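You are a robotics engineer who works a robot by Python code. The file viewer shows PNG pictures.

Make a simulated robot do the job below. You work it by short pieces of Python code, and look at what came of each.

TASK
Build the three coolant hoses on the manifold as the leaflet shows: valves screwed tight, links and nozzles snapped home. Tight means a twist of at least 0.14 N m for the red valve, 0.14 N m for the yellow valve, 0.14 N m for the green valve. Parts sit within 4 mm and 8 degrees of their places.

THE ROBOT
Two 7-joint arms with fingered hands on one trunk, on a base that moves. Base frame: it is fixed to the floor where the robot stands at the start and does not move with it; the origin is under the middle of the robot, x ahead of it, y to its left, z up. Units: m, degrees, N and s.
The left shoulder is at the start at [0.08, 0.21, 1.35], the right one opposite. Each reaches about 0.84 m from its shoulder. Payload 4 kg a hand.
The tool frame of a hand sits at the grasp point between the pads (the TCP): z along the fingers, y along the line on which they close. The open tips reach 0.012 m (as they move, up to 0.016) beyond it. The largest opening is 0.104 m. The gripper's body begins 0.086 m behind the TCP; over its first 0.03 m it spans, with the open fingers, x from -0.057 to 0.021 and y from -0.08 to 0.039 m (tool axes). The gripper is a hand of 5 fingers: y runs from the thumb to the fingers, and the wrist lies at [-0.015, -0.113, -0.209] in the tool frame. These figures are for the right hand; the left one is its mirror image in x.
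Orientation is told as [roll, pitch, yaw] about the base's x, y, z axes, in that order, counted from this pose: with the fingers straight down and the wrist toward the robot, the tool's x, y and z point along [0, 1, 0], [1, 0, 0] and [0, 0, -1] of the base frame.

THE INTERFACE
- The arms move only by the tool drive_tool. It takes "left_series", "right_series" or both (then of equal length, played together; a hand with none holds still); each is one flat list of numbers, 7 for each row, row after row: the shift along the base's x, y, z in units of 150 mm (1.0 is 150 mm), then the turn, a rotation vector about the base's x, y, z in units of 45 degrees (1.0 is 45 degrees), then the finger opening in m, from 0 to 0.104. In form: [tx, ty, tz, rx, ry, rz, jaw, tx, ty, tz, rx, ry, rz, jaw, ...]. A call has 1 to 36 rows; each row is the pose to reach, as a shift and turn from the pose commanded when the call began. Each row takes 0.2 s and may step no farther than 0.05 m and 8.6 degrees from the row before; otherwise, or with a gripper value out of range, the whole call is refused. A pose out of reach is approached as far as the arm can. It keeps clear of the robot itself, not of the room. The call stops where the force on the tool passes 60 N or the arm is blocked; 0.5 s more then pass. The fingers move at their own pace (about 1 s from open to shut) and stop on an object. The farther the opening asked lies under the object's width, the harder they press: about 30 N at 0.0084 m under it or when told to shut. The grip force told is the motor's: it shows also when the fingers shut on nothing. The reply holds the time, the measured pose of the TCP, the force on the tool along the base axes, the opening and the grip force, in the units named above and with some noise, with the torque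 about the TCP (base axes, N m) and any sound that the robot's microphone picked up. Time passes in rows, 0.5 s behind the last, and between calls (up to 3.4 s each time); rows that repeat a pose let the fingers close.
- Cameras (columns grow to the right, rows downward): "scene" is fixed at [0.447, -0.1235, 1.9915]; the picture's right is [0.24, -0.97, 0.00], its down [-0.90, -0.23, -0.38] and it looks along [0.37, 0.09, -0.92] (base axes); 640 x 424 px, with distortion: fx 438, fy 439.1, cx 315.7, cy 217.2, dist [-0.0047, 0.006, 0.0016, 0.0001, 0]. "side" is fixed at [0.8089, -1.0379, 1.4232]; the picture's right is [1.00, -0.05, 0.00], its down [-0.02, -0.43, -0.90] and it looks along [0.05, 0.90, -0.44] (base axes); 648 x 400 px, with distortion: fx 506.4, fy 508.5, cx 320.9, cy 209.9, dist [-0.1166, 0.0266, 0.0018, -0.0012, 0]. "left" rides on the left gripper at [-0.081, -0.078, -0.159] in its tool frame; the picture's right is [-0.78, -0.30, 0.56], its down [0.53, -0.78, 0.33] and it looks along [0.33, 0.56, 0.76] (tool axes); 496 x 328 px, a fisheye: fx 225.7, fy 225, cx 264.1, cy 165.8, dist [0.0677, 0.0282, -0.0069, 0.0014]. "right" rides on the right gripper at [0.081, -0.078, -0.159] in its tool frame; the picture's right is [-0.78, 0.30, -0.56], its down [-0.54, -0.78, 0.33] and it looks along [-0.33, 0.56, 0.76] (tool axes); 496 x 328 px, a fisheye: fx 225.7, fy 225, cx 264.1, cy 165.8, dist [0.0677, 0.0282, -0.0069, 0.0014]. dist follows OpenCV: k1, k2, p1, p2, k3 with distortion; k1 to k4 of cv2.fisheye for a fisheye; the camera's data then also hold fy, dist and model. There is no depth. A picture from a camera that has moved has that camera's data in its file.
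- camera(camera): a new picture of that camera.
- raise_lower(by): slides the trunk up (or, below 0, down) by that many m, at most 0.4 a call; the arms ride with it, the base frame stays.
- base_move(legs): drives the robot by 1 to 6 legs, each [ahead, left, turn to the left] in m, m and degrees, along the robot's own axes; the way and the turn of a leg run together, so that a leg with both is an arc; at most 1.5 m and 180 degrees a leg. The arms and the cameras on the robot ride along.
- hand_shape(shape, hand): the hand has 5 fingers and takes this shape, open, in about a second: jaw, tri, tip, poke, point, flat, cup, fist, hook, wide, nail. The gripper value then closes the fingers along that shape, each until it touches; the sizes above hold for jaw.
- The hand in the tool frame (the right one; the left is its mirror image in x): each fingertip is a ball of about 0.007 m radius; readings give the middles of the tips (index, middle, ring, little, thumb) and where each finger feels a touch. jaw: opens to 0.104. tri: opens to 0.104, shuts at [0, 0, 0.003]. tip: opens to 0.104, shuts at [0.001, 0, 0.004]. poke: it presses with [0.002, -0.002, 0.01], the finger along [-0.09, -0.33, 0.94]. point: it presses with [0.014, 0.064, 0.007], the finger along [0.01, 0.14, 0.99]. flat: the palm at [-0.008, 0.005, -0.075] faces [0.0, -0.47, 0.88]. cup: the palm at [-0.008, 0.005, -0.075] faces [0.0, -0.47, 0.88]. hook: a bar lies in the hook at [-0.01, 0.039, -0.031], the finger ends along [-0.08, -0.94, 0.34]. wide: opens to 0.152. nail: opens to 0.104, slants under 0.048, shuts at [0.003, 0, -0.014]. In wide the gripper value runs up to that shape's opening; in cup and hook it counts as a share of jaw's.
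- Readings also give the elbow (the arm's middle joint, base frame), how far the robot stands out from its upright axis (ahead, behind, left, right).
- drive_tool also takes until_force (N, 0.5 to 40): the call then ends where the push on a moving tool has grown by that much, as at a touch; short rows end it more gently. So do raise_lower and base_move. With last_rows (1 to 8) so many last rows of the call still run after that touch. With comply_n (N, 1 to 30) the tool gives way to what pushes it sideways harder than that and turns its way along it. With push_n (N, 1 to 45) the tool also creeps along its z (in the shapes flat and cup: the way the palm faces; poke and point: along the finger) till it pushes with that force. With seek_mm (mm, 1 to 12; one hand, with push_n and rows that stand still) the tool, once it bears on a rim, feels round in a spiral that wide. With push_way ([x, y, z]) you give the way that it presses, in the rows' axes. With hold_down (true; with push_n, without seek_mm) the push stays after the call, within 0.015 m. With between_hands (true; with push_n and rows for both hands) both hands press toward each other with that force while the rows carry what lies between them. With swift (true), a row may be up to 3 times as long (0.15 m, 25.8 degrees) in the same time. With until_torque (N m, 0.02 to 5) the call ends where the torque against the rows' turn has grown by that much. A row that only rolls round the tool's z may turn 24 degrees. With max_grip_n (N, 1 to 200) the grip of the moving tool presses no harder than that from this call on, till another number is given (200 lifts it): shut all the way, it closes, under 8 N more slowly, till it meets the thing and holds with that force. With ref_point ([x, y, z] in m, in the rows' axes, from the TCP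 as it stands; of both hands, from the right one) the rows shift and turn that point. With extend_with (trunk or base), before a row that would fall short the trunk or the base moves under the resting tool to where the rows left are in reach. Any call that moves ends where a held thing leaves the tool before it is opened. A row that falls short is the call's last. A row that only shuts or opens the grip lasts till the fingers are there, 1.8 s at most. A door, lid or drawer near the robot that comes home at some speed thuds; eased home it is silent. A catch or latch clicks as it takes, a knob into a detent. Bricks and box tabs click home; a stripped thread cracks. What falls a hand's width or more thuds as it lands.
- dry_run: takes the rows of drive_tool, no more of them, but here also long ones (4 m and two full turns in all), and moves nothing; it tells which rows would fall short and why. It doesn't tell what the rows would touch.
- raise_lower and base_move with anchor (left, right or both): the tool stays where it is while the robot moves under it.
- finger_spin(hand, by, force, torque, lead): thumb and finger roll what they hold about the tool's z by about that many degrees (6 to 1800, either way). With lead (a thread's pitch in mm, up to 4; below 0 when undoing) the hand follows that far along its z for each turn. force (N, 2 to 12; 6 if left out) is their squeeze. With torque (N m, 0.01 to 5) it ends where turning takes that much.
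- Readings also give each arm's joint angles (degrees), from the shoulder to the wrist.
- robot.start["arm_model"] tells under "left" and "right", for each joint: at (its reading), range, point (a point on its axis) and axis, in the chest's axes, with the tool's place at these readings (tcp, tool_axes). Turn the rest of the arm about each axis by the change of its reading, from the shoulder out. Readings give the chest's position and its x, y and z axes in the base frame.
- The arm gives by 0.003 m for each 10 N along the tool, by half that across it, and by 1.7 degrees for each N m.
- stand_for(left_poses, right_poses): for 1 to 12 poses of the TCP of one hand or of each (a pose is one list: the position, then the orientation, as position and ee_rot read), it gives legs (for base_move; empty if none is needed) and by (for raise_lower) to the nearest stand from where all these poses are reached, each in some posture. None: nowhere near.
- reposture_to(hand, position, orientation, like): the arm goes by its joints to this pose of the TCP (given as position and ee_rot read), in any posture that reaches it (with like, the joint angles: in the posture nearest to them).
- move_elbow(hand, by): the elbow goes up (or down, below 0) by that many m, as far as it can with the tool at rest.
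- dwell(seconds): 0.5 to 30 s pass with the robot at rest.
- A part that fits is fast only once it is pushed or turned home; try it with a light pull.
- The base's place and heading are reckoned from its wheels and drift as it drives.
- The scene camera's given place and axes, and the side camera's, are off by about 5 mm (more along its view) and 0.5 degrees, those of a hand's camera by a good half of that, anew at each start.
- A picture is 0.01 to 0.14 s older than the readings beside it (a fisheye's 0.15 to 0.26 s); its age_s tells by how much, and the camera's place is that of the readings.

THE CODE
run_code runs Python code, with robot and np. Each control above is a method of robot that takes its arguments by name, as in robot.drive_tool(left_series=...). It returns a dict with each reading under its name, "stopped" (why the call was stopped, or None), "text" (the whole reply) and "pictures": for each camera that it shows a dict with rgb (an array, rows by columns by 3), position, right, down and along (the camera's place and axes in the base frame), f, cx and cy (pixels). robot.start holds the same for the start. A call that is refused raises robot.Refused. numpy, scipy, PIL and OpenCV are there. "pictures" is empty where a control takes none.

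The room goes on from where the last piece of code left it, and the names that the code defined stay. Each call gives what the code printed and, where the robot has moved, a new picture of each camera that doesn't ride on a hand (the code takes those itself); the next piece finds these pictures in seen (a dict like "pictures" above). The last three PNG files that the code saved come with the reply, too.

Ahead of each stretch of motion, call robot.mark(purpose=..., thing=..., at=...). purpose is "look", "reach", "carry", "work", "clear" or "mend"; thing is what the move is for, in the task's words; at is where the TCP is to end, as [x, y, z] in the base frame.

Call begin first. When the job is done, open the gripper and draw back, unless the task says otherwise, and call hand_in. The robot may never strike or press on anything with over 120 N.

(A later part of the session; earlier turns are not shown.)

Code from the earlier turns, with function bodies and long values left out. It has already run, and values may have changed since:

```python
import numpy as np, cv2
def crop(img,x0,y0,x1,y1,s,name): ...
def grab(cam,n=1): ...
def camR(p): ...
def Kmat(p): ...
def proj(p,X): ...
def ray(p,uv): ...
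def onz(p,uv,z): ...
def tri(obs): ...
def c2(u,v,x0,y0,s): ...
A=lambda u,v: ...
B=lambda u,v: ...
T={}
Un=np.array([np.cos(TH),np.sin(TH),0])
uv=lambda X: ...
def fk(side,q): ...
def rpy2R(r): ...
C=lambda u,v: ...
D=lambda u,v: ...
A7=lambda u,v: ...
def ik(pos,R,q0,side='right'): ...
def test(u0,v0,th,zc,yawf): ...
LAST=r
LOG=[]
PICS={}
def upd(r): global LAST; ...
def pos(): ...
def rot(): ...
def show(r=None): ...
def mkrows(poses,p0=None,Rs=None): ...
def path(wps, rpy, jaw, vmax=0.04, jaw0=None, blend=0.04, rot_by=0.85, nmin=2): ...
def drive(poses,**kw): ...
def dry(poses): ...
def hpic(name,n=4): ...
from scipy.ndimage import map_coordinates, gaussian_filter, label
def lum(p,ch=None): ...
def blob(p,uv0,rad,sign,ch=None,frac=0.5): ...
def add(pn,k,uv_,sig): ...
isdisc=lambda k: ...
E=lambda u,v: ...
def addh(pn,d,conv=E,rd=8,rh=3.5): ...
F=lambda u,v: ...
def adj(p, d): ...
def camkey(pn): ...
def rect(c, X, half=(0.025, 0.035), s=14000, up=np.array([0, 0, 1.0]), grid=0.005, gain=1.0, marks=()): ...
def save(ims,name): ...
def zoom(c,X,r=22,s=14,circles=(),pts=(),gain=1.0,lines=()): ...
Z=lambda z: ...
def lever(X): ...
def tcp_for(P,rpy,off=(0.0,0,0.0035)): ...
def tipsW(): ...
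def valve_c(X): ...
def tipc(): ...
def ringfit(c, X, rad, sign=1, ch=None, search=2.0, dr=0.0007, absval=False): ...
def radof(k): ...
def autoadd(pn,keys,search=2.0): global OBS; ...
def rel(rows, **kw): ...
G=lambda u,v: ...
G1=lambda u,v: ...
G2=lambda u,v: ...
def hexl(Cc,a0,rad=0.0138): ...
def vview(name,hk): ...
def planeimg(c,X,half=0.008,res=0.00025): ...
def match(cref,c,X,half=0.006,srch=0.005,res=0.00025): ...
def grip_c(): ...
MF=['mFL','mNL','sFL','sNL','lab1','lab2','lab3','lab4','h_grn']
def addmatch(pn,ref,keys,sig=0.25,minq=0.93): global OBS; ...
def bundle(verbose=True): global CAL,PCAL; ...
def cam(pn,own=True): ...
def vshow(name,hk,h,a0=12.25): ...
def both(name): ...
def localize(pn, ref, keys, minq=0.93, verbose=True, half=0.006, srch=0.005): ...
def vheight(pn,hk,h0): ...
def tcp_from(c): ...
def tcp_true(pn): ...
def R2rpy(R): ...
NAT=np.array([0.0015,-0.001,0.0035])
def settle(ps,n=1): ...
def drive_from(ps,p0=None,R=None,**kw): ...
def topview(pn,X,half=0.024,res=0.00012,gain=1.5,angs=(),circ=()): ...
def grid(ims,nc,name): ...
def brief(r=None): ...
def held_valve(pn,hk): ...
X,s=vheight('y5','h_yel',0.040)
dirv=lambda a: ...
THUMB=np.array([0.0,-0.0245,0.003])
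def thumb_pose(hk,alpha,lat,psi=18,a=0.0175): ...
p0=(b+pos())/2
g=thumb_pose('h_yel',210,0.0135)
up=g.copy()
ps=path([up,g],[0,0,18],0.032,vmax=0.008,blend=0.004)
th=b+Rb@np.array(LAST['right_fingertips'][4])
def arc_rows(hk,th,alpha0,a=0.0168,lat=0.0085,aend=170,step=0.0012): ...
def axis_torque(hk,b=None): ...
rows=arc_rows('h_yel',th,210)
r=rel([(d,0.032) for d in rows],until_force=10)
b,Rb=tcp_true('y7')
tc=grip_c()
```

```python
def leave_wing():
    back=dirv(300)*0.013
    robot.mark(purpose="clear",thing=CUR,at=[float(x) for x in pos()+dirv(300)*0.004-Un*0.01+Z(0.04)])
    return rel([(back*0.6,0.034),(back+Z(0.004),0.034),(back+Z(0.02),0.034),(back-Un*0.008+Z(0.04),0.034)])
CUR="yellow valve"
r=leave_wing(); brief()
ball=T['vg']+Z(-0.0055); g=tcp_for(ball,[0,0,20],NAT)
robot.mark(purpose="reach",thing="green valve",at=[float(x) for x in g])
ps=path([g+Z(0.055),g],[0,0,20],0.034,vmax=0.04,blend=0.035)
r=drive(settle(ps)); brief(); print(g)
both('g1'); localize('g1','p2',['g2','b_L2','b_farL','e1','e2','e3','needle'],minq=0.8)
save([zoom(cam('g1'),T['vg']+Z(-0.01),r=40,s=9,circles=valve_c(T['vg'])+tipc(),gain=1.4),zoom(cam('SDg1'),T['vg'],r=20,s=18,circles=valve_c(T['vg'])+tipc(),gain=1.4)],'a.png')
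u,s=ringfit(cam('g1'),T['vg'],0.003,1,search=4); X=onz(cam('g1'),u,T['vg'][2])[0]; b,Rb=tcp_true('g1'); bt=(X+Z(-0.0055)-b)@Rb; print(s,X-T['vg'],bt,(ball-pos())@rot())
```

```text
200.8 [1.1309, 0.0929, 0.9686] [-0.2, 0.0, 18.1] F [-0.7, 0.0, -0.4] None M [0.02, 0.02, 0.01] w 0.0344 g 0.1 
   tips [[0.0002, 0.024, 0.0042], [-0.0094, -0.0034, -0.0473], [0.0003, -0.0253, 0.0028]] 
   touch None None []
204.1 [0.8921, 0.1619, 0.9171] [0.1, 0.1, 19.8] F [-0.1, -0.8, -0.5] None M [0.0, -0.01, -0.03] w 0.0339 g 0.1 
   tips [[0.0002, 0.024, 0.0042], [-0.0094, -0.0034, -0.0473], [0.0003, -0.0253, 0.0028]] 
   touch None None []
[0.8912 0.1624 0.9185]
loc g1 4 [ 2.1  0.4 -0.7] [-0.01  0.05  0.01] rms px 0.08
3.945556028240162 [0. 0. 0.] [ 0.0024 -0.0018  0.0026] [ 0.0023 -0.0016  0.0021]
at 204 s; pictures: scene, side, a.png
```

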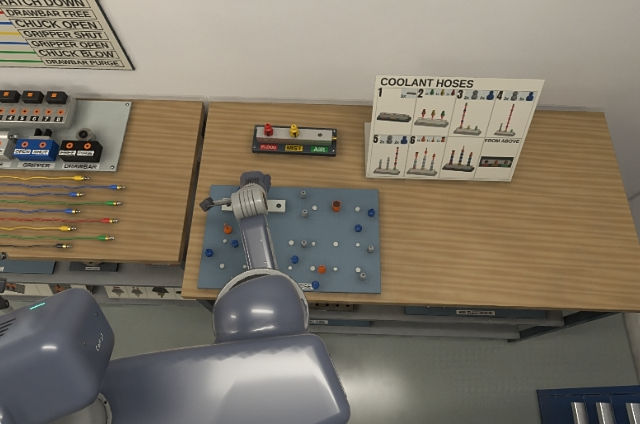

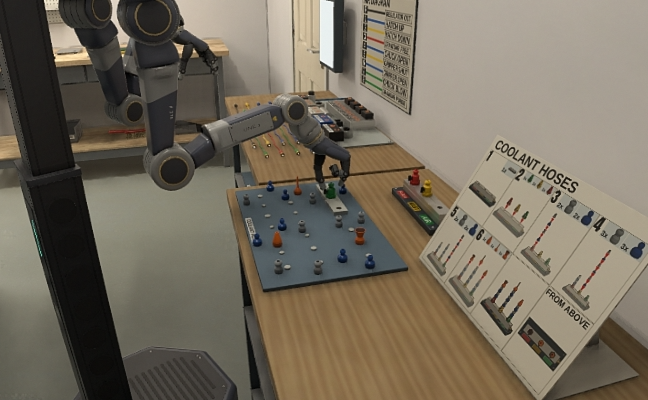

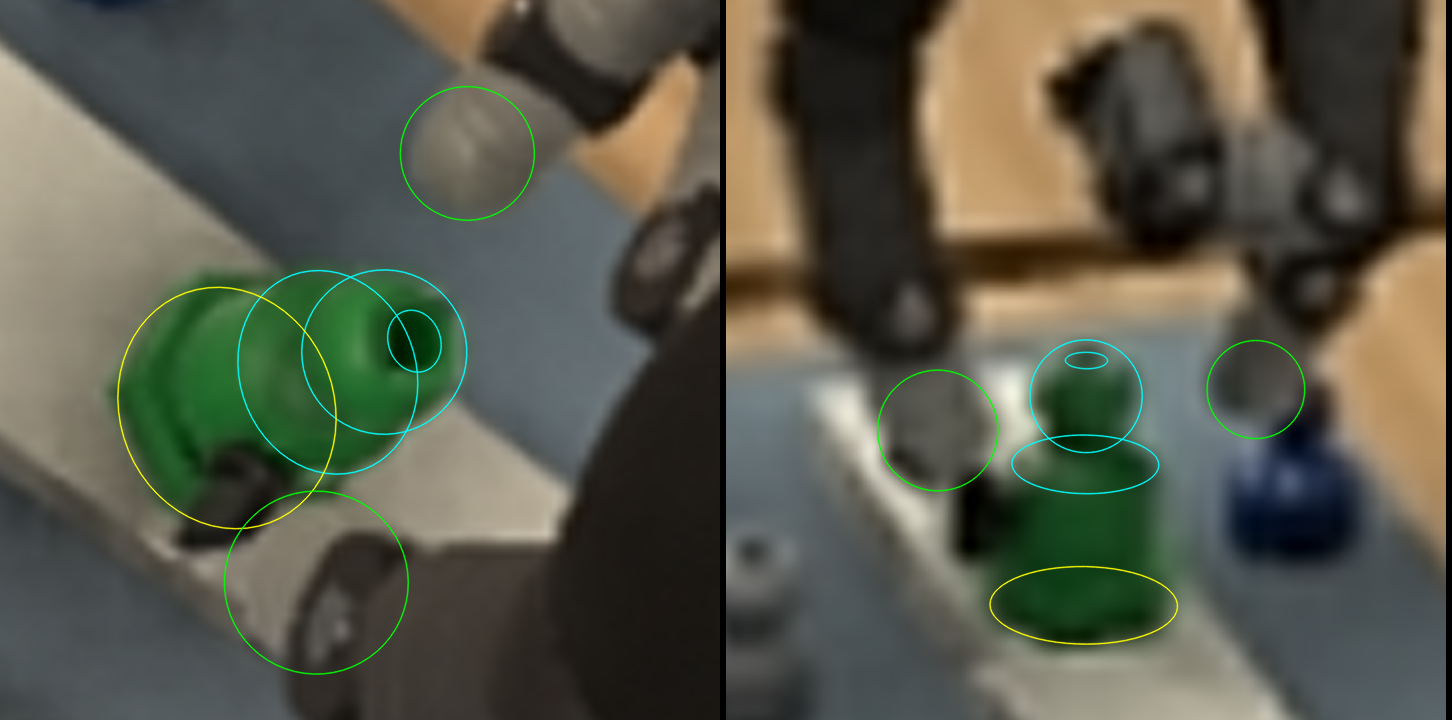

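```python
d=rot()@(bt-np.array([0.0012,-0.001,0.004]))
r=rel([(d,0.025),(d,0.0),(d,0.0)],max_grip_n=12); brief()
gc=grip_c()
assert len(gc)==2 and abs(np.linalg.norm(gc[0]-gc[1])-0.016)<0.003
gc=np.array([0.002,-0.001,0.0035])
g=T['h_grn']+Z(0.0445+0.006-0.0055+0.0035)-rpy2R([0,0,20])@[gc[0],gc[1],0]
p0=pos()
ps=path([p0+Z(0.075),g+Z(0.04),g],[0,0,20],0.0,vmax=0.035,blend=0.03)
print(min(np.linalg.norm((q[0]-T['h_yel'])[:2]) for q in ps))
robot.mark(purpose="carry",thing="green valve",at=[float(x) for x in g])
r=drive(settle(ps)); brief(); print(g)
MF=[k for k in MF if k!='h_grn']
both('g3'); localize('g3','y3',MF,minq=0.85)
crop(PICS['g3'][0]['rgb'],0,0,496,328,3,'b.png')
off=held_valve('g3','h_grn')
```

```text
206.1 [0.8909, 0.1652, 0.919] [0.1, 0.1, 19.8] F [-0.4, -0.1, 0.3] [0.23, 0.0, 0.33] M [0.0, -0.03, 0.0] w 0.0131 g 11.8 
   tips [[0.0004, 0.0143, 0.004], [-0.0091, -0.0028, -0.0542], [0.0001, -0.0113, 0.0021]] 
   touch [[0.0012, 0.0087, 0.0027], None, None, None, [0.0008, -0.0054, 0.0032]] None []
0.05951182584891797
210.3 [1.1438, 0.0334, 0.9558] [0.2, -0.2, 20.0] F [0.5, 0.3, 0.6] None M [0.02, -0.01, 0.03] w 0.0125 g 11.8 
   tips [[0.0004, 0.0143, 0.004], [-0.0083, -0.0021, -0.059], [0.0016, -0.0119, 0.0036]] 
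   touch [[0.0015, 0.0094, 0.0032], None, None, None, [0.0014, -0.0059, 0.0032]] None []
[1.1432 0.0357 0.9555]
loc g3 4 [ 1.5 -0.2  0.5] [ 0.02  0.07 -0.  ] rms px 0.04
ring 3.6 top in tool [ 0.0028  0.0012 -0.002 ] top-hole [ 0.0026 -0.001   0.0513] by readings [ 0.0034 -0.0019  0.0511]
at 210 s; pictures: scene, side, b.png, a.png
```

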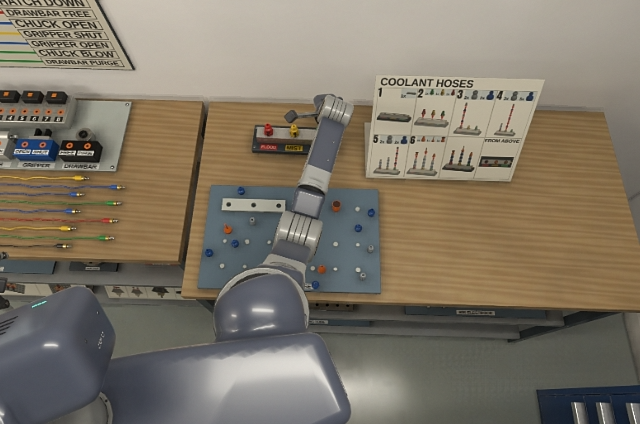

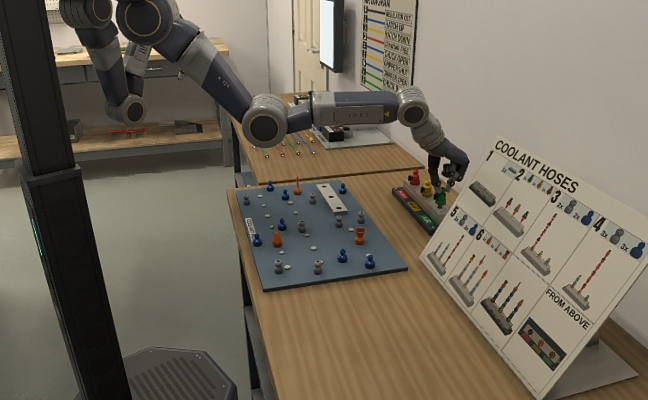

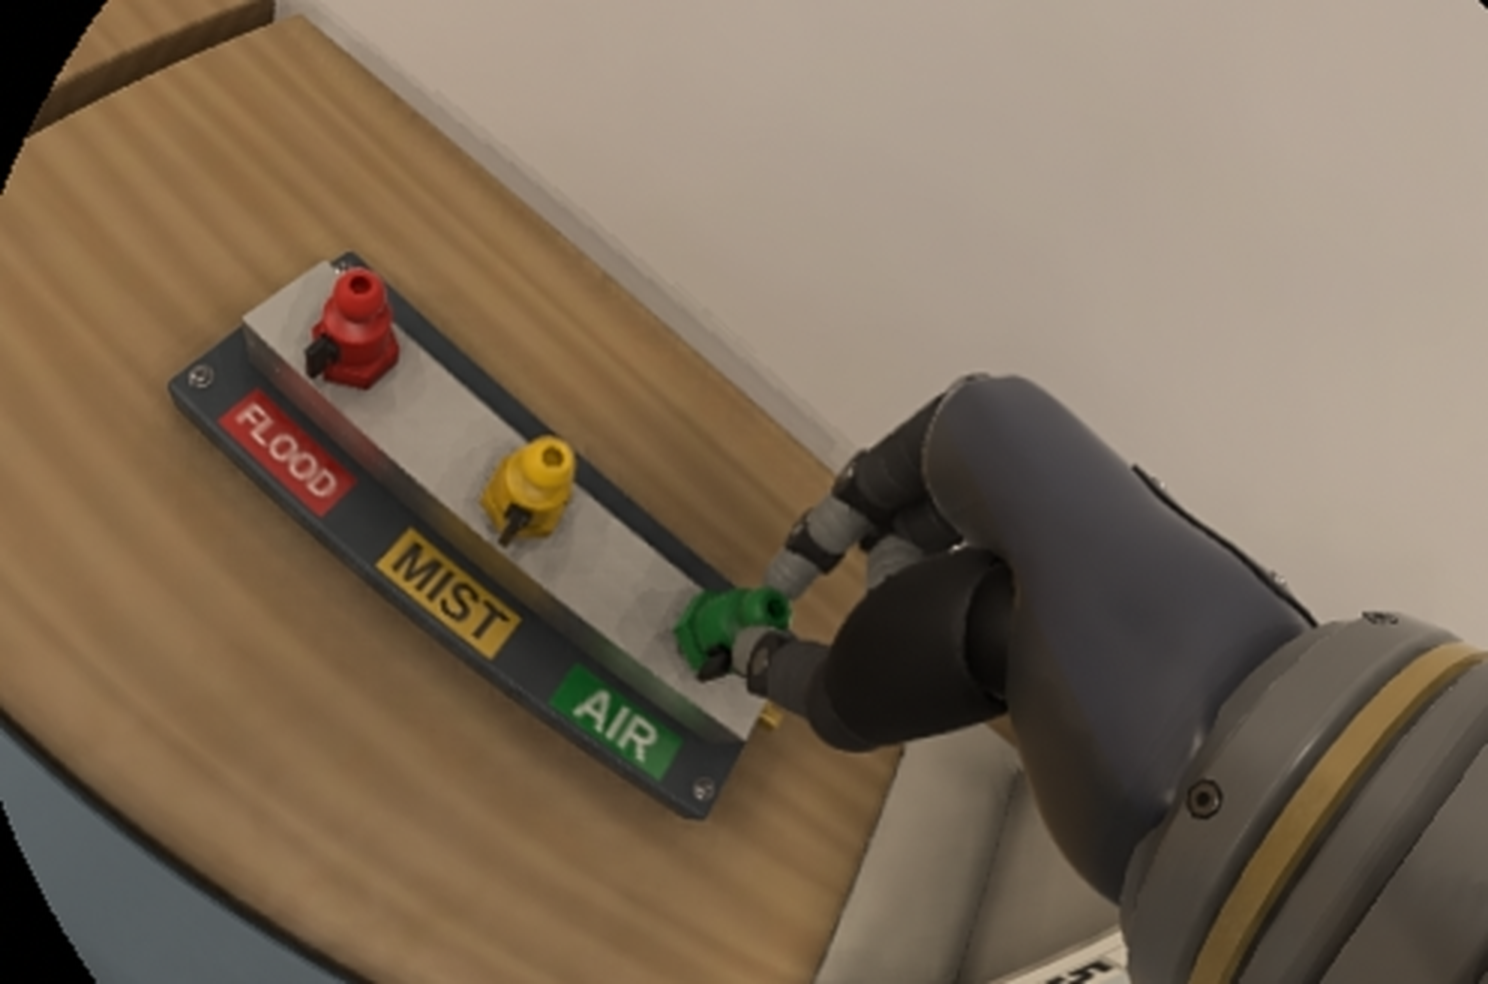

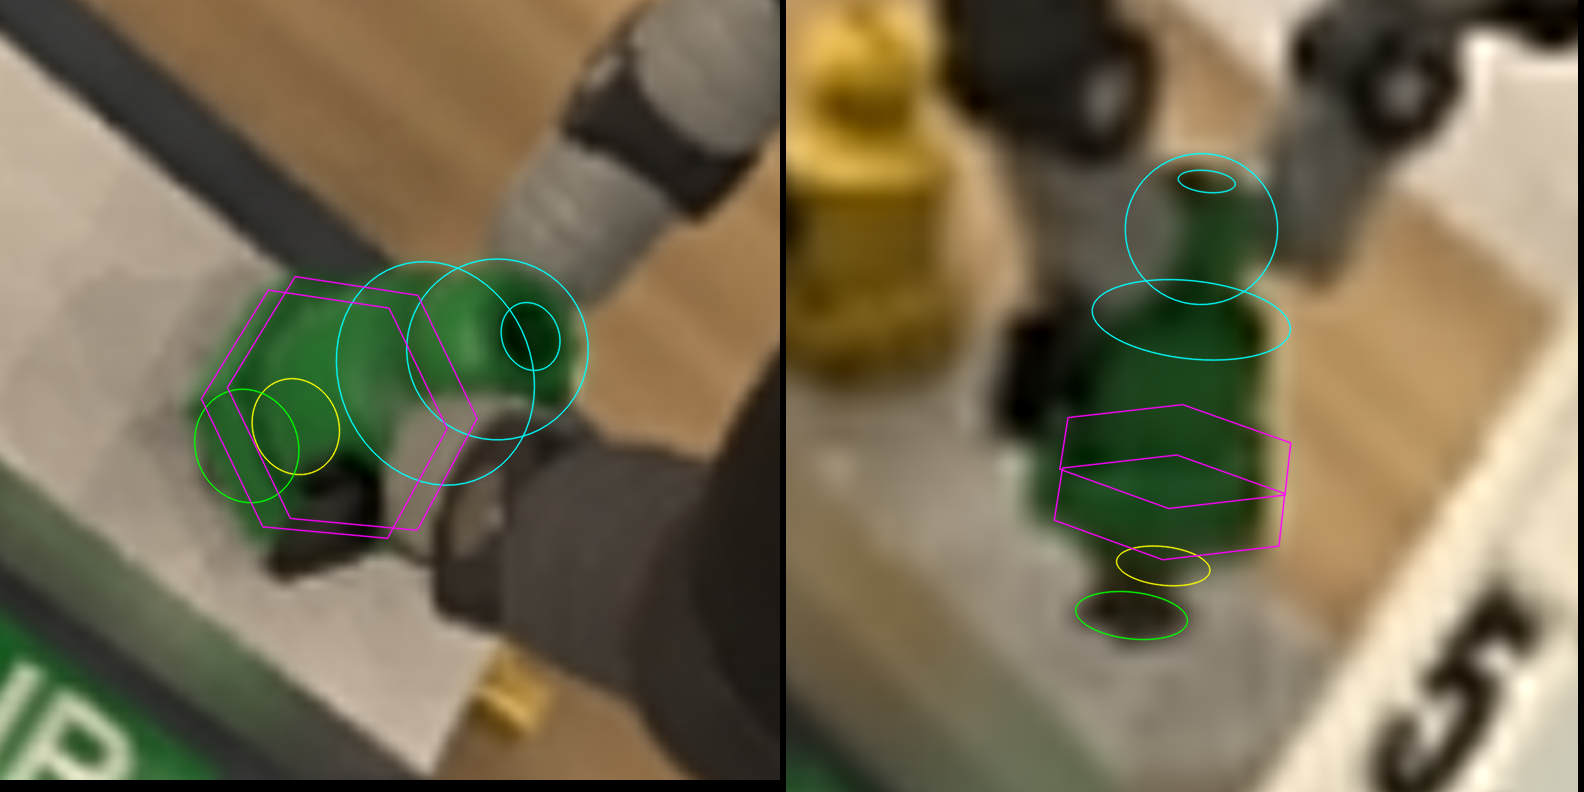

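```python
d=np.array([-0.001,0.0008,0]); d2=np.array([-0.0012,0.0002,0])
r=rel([(d+Z(-0.002),0),(d+Z(-0.004),0),(d+Z(-0.006),0),(d+d2*0.5+Z(-0.008),0),(d+d2+Z(-0.010),0),(d+d2+Z(-0.012),0)],until_force=3); brief()
both('g4'); localize('g4','g3',MF,minq=0.85); off=held_valve('g4','h_grn')
print(vheight('g4','h_grn',0.044))
```

```text
212.1 [1.1413, 0.0343, 0.9484] [0.2, -0.3, 20.0] F [0.3, -2.0, 1.1] None M [0.01, -0.03, -0.01] w 0.0127 g 11.7 
   tips [[0.0004, 0.0141, 0.003], [-0.0083, -0.0021, -0.059], [0.0016, -0.0119, 0.0036]] 
   touch [[0.0014, 0.0089, 0.0029], None, None, None, [0.0016, -0.0057, 0.003]] stopped in row 6 (right hand): the force on the tool changed by as much as was asked; the commanded pose now lies on the row's line, as far along as the tool got []
loc g4 7 [-0.3 -0.5  0.2] [ 0.06 -0.02 -0.12] rms px 0.25
ring 3.4 top in tool [ 0.0016  0.0012 -0.002 ] top-hole [ 0.0008 -0.0009  0.0432] by readings [ 0.0008 -0.001   0.0439]
(array([-0.0002, -0.0004,  0.0447]), np.float64(3.3633374774128897))
at 212 s; pictures: scene, side, a.png
```

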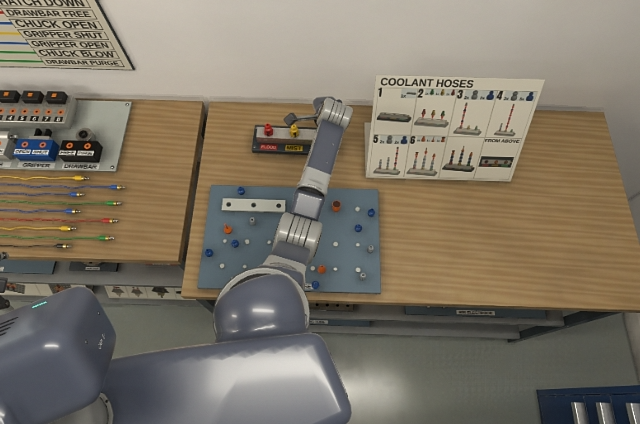

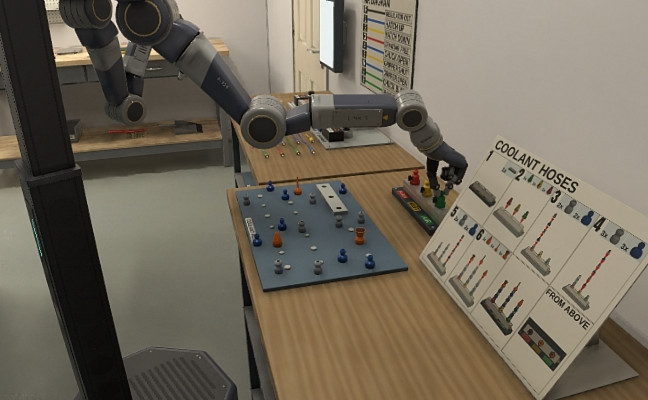

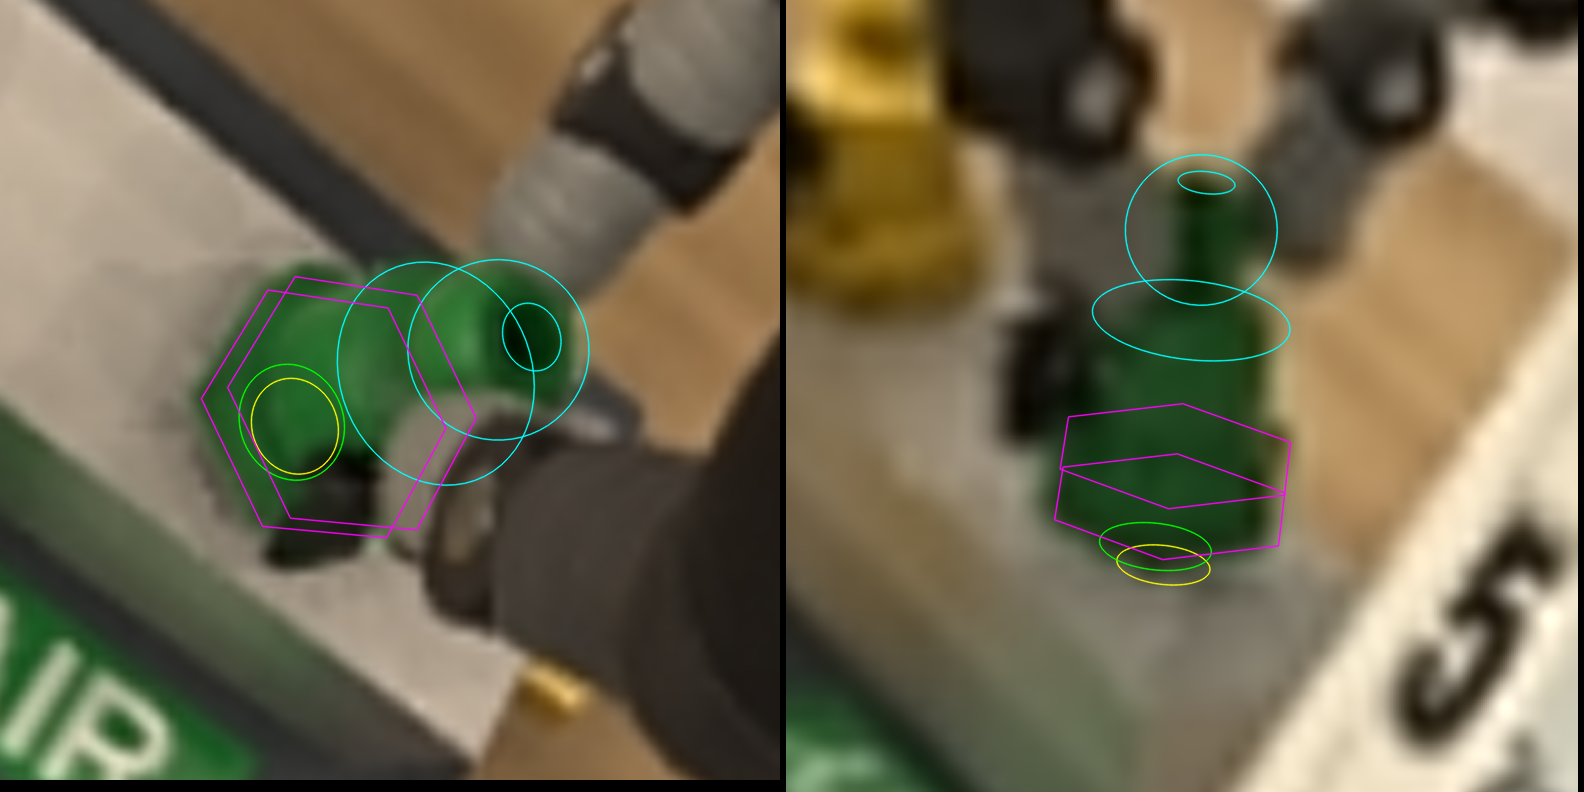

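```python
robot.mark(purpose="work",thing="green valve",at=[float(x) for x in pos()+Z(-0.005)])
r=upd(robot.finger_spin(hand='right',by=960,lead=1.3,torque=0.07,force=12)); brief(); print(r['text'].split('\n')[-3:])
both('g5'); localize('g5','g3',MF,minq=0.85)
X,s=vheight('g5','h_grn',0.040); print(X,s)
b,Rb=tcp_true('g5'); print('ball in tool',(T['h_grn']+Z(X[2]-0.0055)-b)@Rb)
save(vshow('g5','h_grn',X[2]),'a.png')
save([topview('g5',T[k]+Z(0.009),angs=[191.2,201.2,211.2],circ=[0.019]) for k in ('h_red','h_yel','h_grn')],'b.png')
```

```text
246.2 [1.14, 0.0354, 0.9444] [0.1, -0.2, 20.0] F [-0.1, 0.3, 0.1] None M [0.0, 0.02, 0.04] w 0.0216 g 0.1 
   tips [[-0.0002, 0.0181, 0.0041], [-0.0085, -0.0027, -0.0516], [0.0015, -0.0164, 0.0023]] 
   touch None the twist at the wrist rose to the torque asked for []
['fingers rolled: 830.0', 'strokes: 17', 'stopped: the twist at the wrist rose to the torque asked for']
loc g5 7 [1.5 0.2 1. ] [-0.02  0.05 -0.08] rms px 0.31
[-0.0003 -0.0007  0.0404] 3.5786962142187115
ball in tool [0.0024 0.0015 0.0032]
at 246 s; pictures: scene, side, a.png, b.png
```

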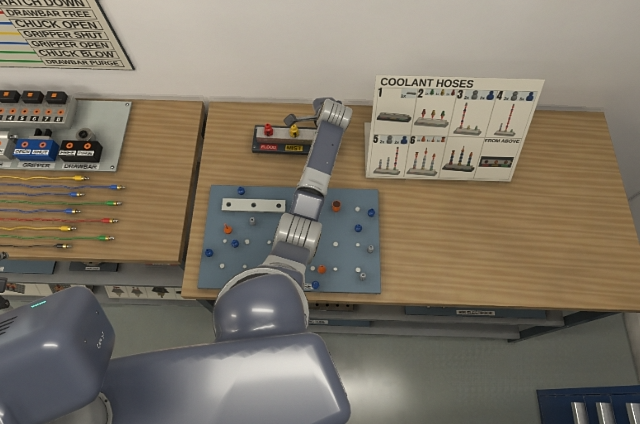

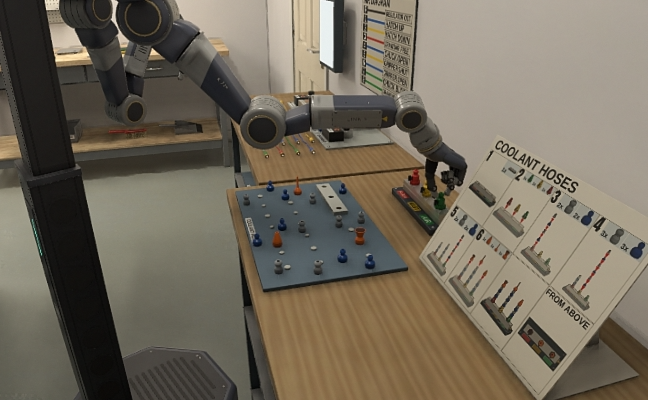

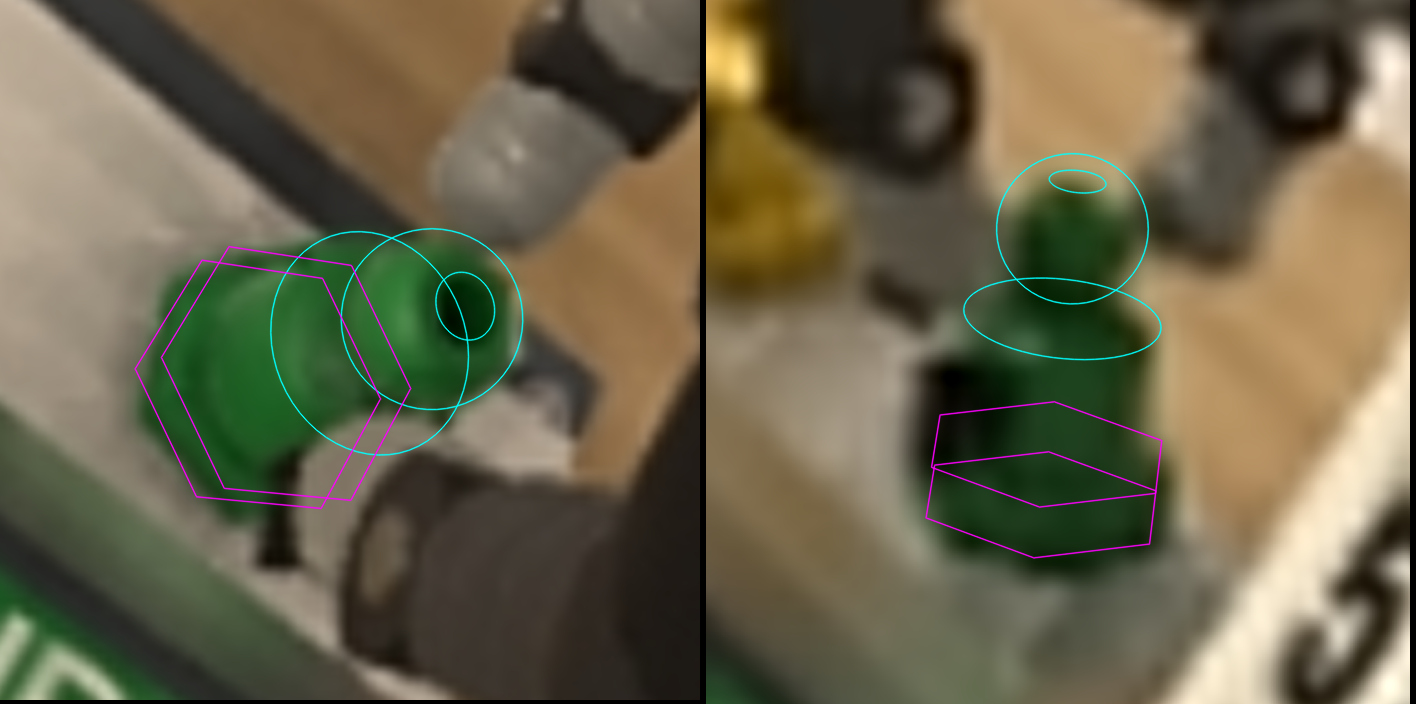

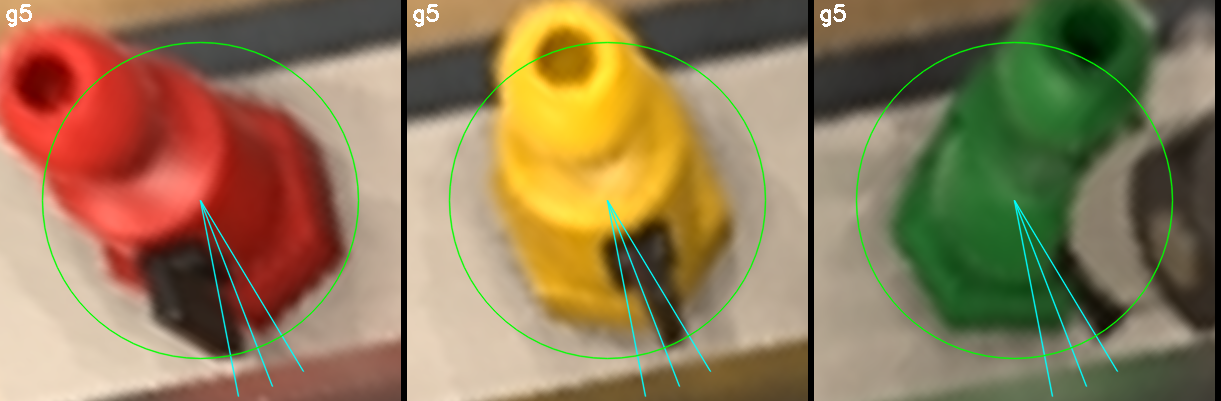

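```python
def hexangle(pn,k,X=None,a0=200,draw=False):
    # fit the near edges of the hex (bottom and top rim) and the lever's outline
    c=cam(pn); X=T[k] if X is None else X; vd=(c['position']-X); va=np.degrees(np.arctan2(vd[1],vd[0]))
    im=planeimg(c,X,0.022,0.0001); L=im.mean(2); S_=im.max(2)-im.min(2)
    g=np.arange(-0.022,0.022+1e-9,0.0001); XX,YY=np.meshgrid(g,g); rr=np.hypot(XX,YY); an=np.degrees(np.arctan2(YY,XX))
    Jxx=Jxy=Jyy=0
    for ch in range(3):
        f=gaussian_filter(im[...,ch],3); gy,gx=np.gradient(f); Jxx=Jxx+gx*gx;Jxy=Jxy+gx*gy;Jyy=Jyy+gy*gy
    th=0.5*np.arctan2(2*Jxy,Jxx-Jyy); w=Jxx+Jyy
    dark=gaussian_filter(((S_<14)&(L<55)).astype(float),14)>0.02
    da=(an-va+180)%360-180
    m=(rr>0.0105)&(rr<0.0145)&(np.abs(da)<75)&~dark&(np.abs((an-a0+180)%360-180)>18)&((an-a0+180)%360-180<0)
    z=(w[m]*np.exp(6j*th[m])).sum()/(w[m].sum()+1e-9)
    a=np.degrees(np.angle(z))/6+30; a=(a-a0+30)%60-30+a0
    return round(a,1),round(abs(z),2)
for pn,k in [('p7','h_red'),('p8','h_red'),('p11','h_red'),('p12','h_red'),('p14','h_red'),('p15','h_red'),('p16','h_red'),('p20','h_red'),('y3','h_red'),('y5','h_red'),('y4','h_yel'),('y5','h_yel'),('y6','h_yel'),('y7','h_yel'),('g3','h_yel'),('g5','h_yel'),('g4','h_grn'),('g5','h_grn')]:
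    hz=0.0048 if pn in('p7','p8','y4','g4') else 0
    print(pn,k,hexangle(pn,k,T[k]+Z(hz)))
grid([topview(n,T[k]+Z(0.001),half=0.02,res=0.0001) for n,k in (('p12','h_red'),('p20','h_red'),('y3','h_red'),('y5','h_yel'),('y6','h_yel'),('y7','h_yel'),('g3','h_yel'),('g5','h_grn'))],4,'a.png')
```

```text
p7 h_red (np.float32(189.1), np.float32(0.63))
p8 h_red (np.float32(190.3), np.float32(0.57))
p11 h_red (np.float32(194.1), np.float32(0.57))
p12 h_red (np.float32(191.6), np.float32(0.7))
p14 h_red (np.float32(194.2), np.float32(0.56))
p15 h_red (np.float32(192.3), np.float32(0.71))
p16 h_red (np.float32(194.1), np.float32(0.57))
p20 h_red (np.float32(192.2), np.float32(0.7))
y3 h_red (np.float32(192.8), np.float32(0.42))
y5 h_red (np.float32(192.2), np.float32(0.41))
y4 h_yel (np.float32(193.8), np.float32(0.52))
y5 h_yel (np.float32(208.0), np.float32(0.45))
y6 h_yel (np.float32(207.5), np.float32(0.54))
y7 h_yel (np.float32(202.8), np.float32(0.57))
g3 h_yel (np.float32(203.6), np.float32(0.37))
g5 h_yel (np.float32(198.8), np.float32(0.31))
g4 h_grn (np.float32(189.4), np.float32(0.57))
g5 h_grn (np.float32(209.8), np.float32(0.51))
at 246 s; pictures: a.png
```

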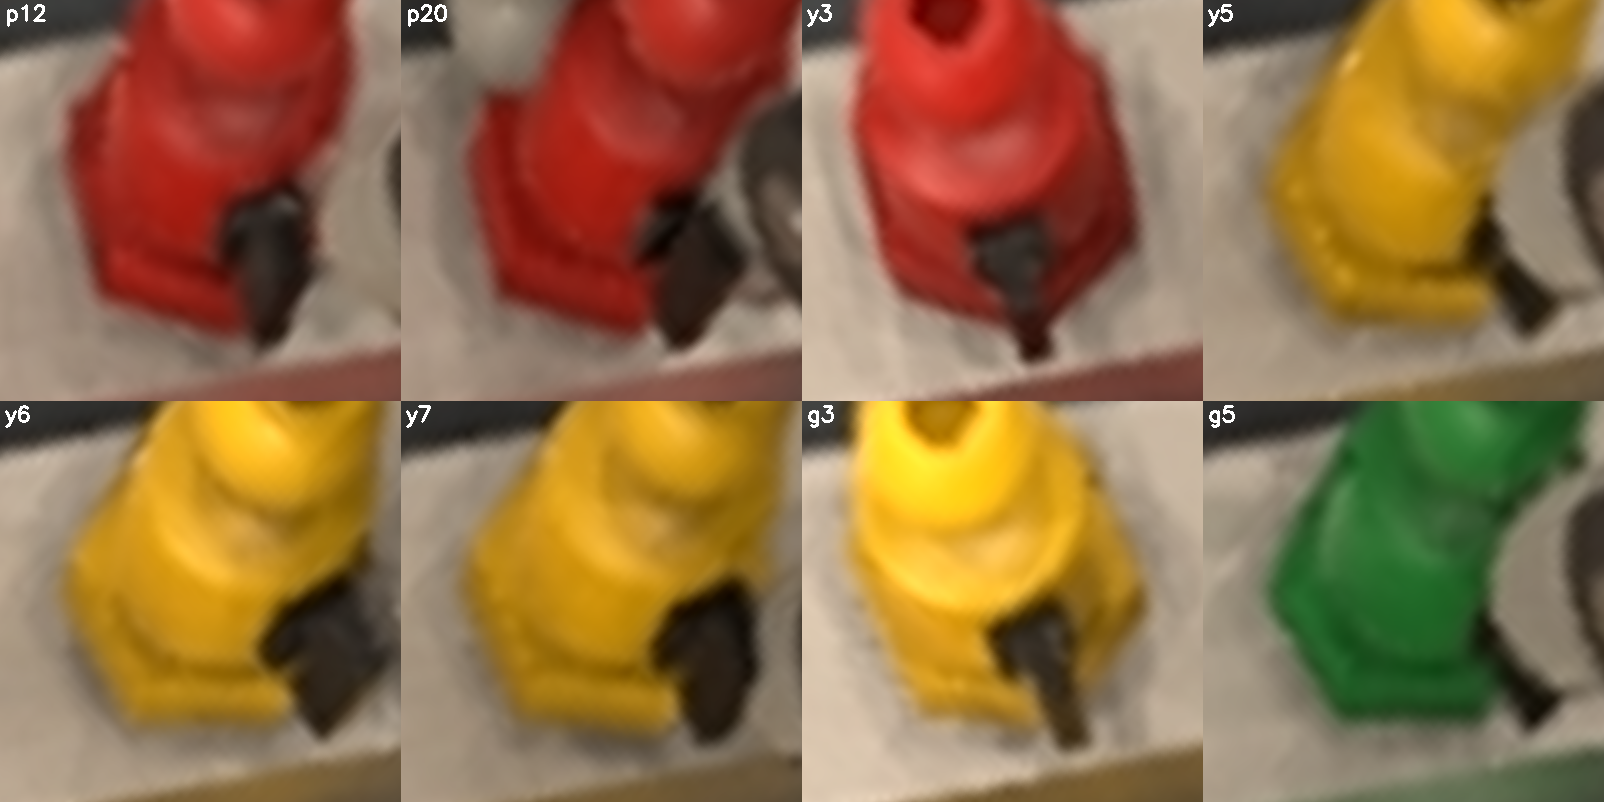

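```python
CUR="green valve"
b,Rb=tcp_true('g5'); p0=(b+pos())/2
g=thumb_pose('h_grn',211,0.0128,a=0.018)
robot.mark(purpose="reach",thing=CUR,at=[float(x) for x in g])
up=g.copy(); up[2]=pos()[2]+0.001
ps=path([up,g],[0,0,18],0.032,vmax=0.008,blend=0.004)
print(dry(ps))
r=drive_from(settle(ps),p0); brief(); print(g)
both('g6'); localize('g6','g3',MF,minq=0.85); b,Rb=tcp_true('g6'); print('true-target',b-g)
th=b+Rb@np.array(LAST['right_fingertips'][4]); print('thumb along, lateral, height',(th-T['h_grn'])@dirv(211),(th-T['h_grn'])@dirv(301),(th-T['h_grn'])[2])
print(hexangle('g6','h_grn'))
def wing_report(pn,hk,ref):
    both(pn); localize(pn,ref,MF,minq=0.85); b,Rb=tcp_true(pn); tc=grip_c()
    F=LAST.get('right_mean force') or LAST['right_force']
    print('torque by moment',round(axis_torque(hk,b),3),'hex',hexangle(pn,hk))
    if len(tc): 
        c_=b+Rb@tc[-1]-T[hk]; print('contact r',round(np.hypot(*c_[:2]),4),'dir',round(np.degrees(np.arctan2(c_[1],c_[0]))%360),'z',round(c_[2],4),'r x F',round(np.cross(c_,F)[2],3))
if abs((th-T['h_grn'])@dirv(211)-0.017)<0.003 and not len(grip_c()):
    rows=arc_rows('h_grn',th,211,aend=170)
    robot.mark(purpose="work",thing=CUR,at=[float(x) for x in pos()+rows[-8]])
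    r=rel([(d,0.032) for d in rows],until_force=9); brief()
    wing_report('g7','h_grn','g3')
    grid([topview(n,T['h_grn']+Z(0.001),half=0.025,res=0.0001) for n in ('g6','g7')],2,'a.png')
```

```text
every row is in reach
right fingertips at the last pose, as now bent (base frame): [[1.173, 0.03, 0.926], [1.156, 0.016, 0.982], [1.159, -0.001, 0.989], [1.161, -0.013, 0.995], [1.14, 0.022, 0.927]]
247.7 [1.1539, 0.0256, 0.9302] [0.5, 0.2, 18.0] F [-0.3, 0.5, 0.5] None M [0.01, 0.02, -0.03] w 0.0296 g 0.0 
   tips [[0.0004, 0.0231, 0.0043], [-0.0092, -0.0043, -0.0468], [0.0002, -0.0243, 0.0027]] 
   touch None None []
[1.156  0.0246 0.9295]
loc g6 5 [ 0.6 -0.4 -1.2] [0.03 0.01 0.01] rms px 0.11
true-target [-0.0002  0.0003  0.0015]
thumb along, lateral, height 0.017793881520032476 0.012363341645099845 0.021319849782552636
(np.float32(208.9), np.float32(0.49))
251.2 [1.1503, 0.0303, 0.9299] [0.0, -0.3, 18.3] F [4.5, -5.9, 0.9] None M [-0.02, -0.01, 0.15] w 0.0298 g 0.0 
   tips [[0.0004, 0.0231, 0.0043], [-0.0092, -0.0043, -0.0468], [0.0005, -0.0242, 0.0039]] 
   touch [None, None, None, None, [0.0057, -0.0249, 0.0007]] stopped in row 14 (right hand): the force on the tool changed by as much as was asked; the commanded pose now lies on the row's line, as far along as the tool got []
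loc g7 6 [-0.1 -0.3 -0.3] [ 0.04  0.   -0.02] rms px 0.08
torque by moment 0.124 hex (np.float32(204.2), np.float32(0.6))
contact r 0.0183 dir 214 z 0.0221 r x F 0.136
at 251 s; pictures: scene, side, a.png
```

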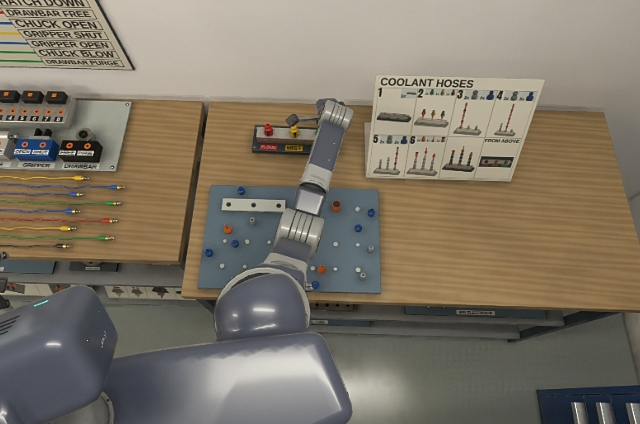

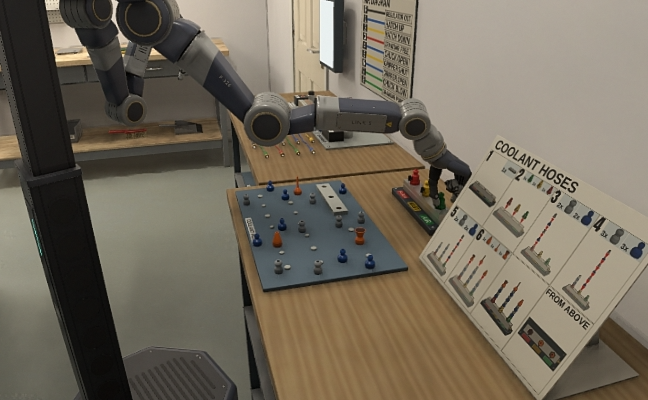

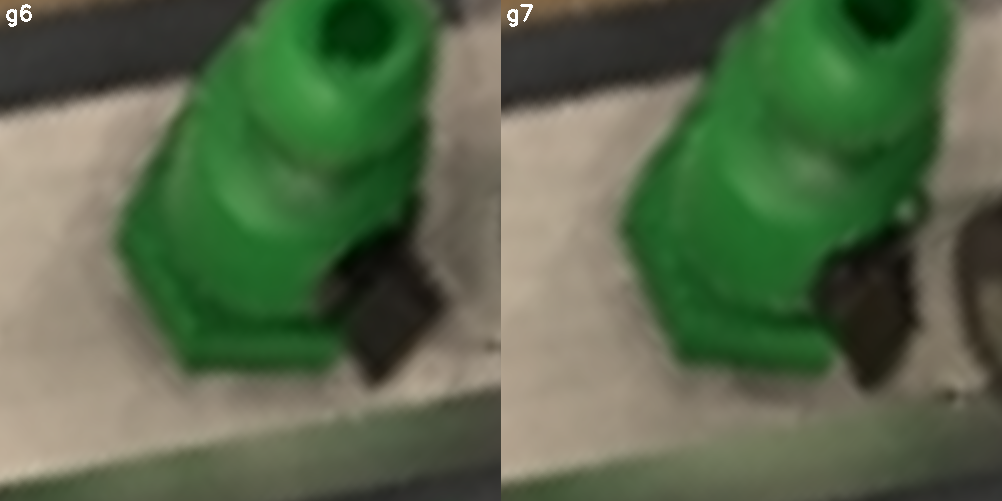

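```python
dd=dirv(122)
r=rel([(dd*0.0014*i,0.032) for i in (1,2,3,3,3)]); brief(); print(r['text'].split('\n')[-2:])
wing_report('g8','h_grn','g3')
grid([topview(n,T['h_grn']+Z(0.001),half=0.025,res=0.0001) for n in ('g7','g8')],2,'a.png')
```

```text
252.6 [1.1483, 0.0316, 0.9285] [-0.1, -0.3, 18.3] F [6.9, -6.9, 0.0] [6.06, -7.85, -0.46] M [0.0, -0.02, 0.22] w 0.0325 g 0.1 
   tips [[0.0004, 0.0231, 0.0043], [-0.0092, -0.0043, -0.0468], [-0.001, -0.0244, 0.0024]] 
   touch [None, None, None, None, [0.0047, -0.0234, -0.0003]] None []
['chest position: [0.3432, 0.0913, 1.3498]', 'chest axes: [[0.8021, 0.5972, -0.0026], [-0.5972, 0.8021, 0.0025], [0.0036, -0.0004, 1.0]]']
loc g8 6 [ 1.5 -0.9 -1. ] [0.05 0.02 0.04] rms px 0.07
torque by moment 0.19 hex (np.float32(202.2), np.float32(0.7))
contact r 0.0176 dir 211 z 0.022 r x F 0.174
at 253 s; pictures: scene, side, a.png
```

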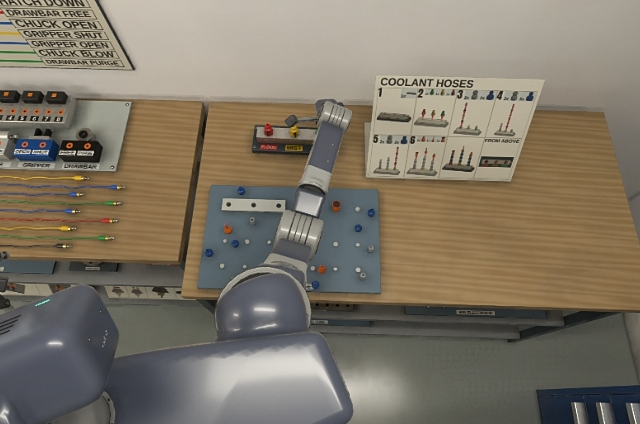

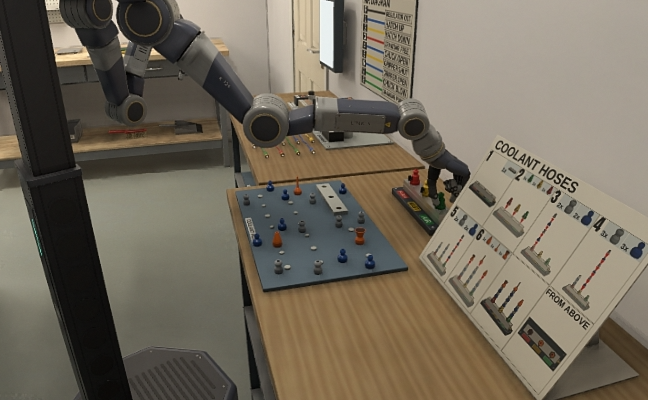

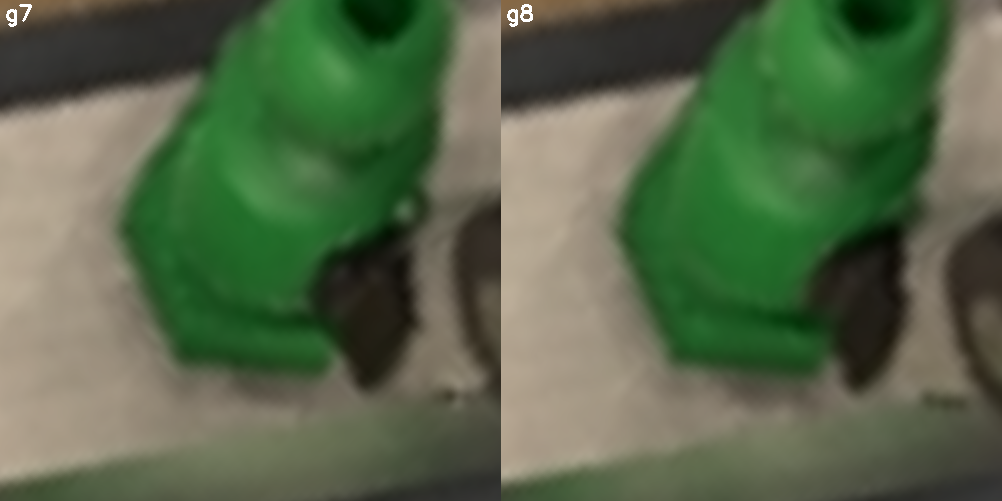

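```python
print({k for l in LOG for k in l if not k.startswith(('left','right'))})
dd=dirv(116)
r=rel([(dd*0.0015*i,0.032) for i in (1,2,3,4,4,4)]); brief(); print(r['text'].split('\n')[-1:])
wing_report('g9','h_grn','g3')
grid([topview(n,T['h_grn']+Z(0.001),half=0.025,res=0.0001) for n in ('g8','g9')],2,'a.png')
```

```text
{'stopped in row 5 (right hand)', 'stopped in row 16 (right hand)', 'stopped', 'chest axes', 'stopped in row 3 (right hand)', 'stopped in row 6 (right hand)', 'robot x, y, heading', 'fingers rolled', 'trunk travel left (down, up)', 'stopped in row 14 (right hand)', 'stands out', 'strokes', 'chest position', 'text', 'time'}
253.9 [1.1473, 0.0359, 0.9292] [-0.2, -0.4, 18.5] F [7.2, -12.2, -0.1] [7.43, -10.8, 0.04] M [-0.01, 0.0, 0.34] w 0.0311 g 0.1 
   tips [[0.0004, 0.0231, 0.0043], [-0.0092, -0.0043, -0.0468], [-0.0019, -0.024, 0.0029]] 
   touch [None, None, None, None, [0.0031, -0.0248, 0.0006]] None []
['chest axes: [[0.8022, 0.5971, -0.0025], [-0.597, 0.8022, 0.003], [0.0038, -0.001, 1.0]]']
loc g9 6 [1.7 0.1 0.1] [ 0.03  0.06 -0.04] rms px 0.08
torque by moment 0.281 hex (np.float32(195.9), np.float32(0.65))
contact r 0.0188 dir 205 z 0.0222 r x F 0.243
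at 254 s; pictures: scene, side, a.png
```

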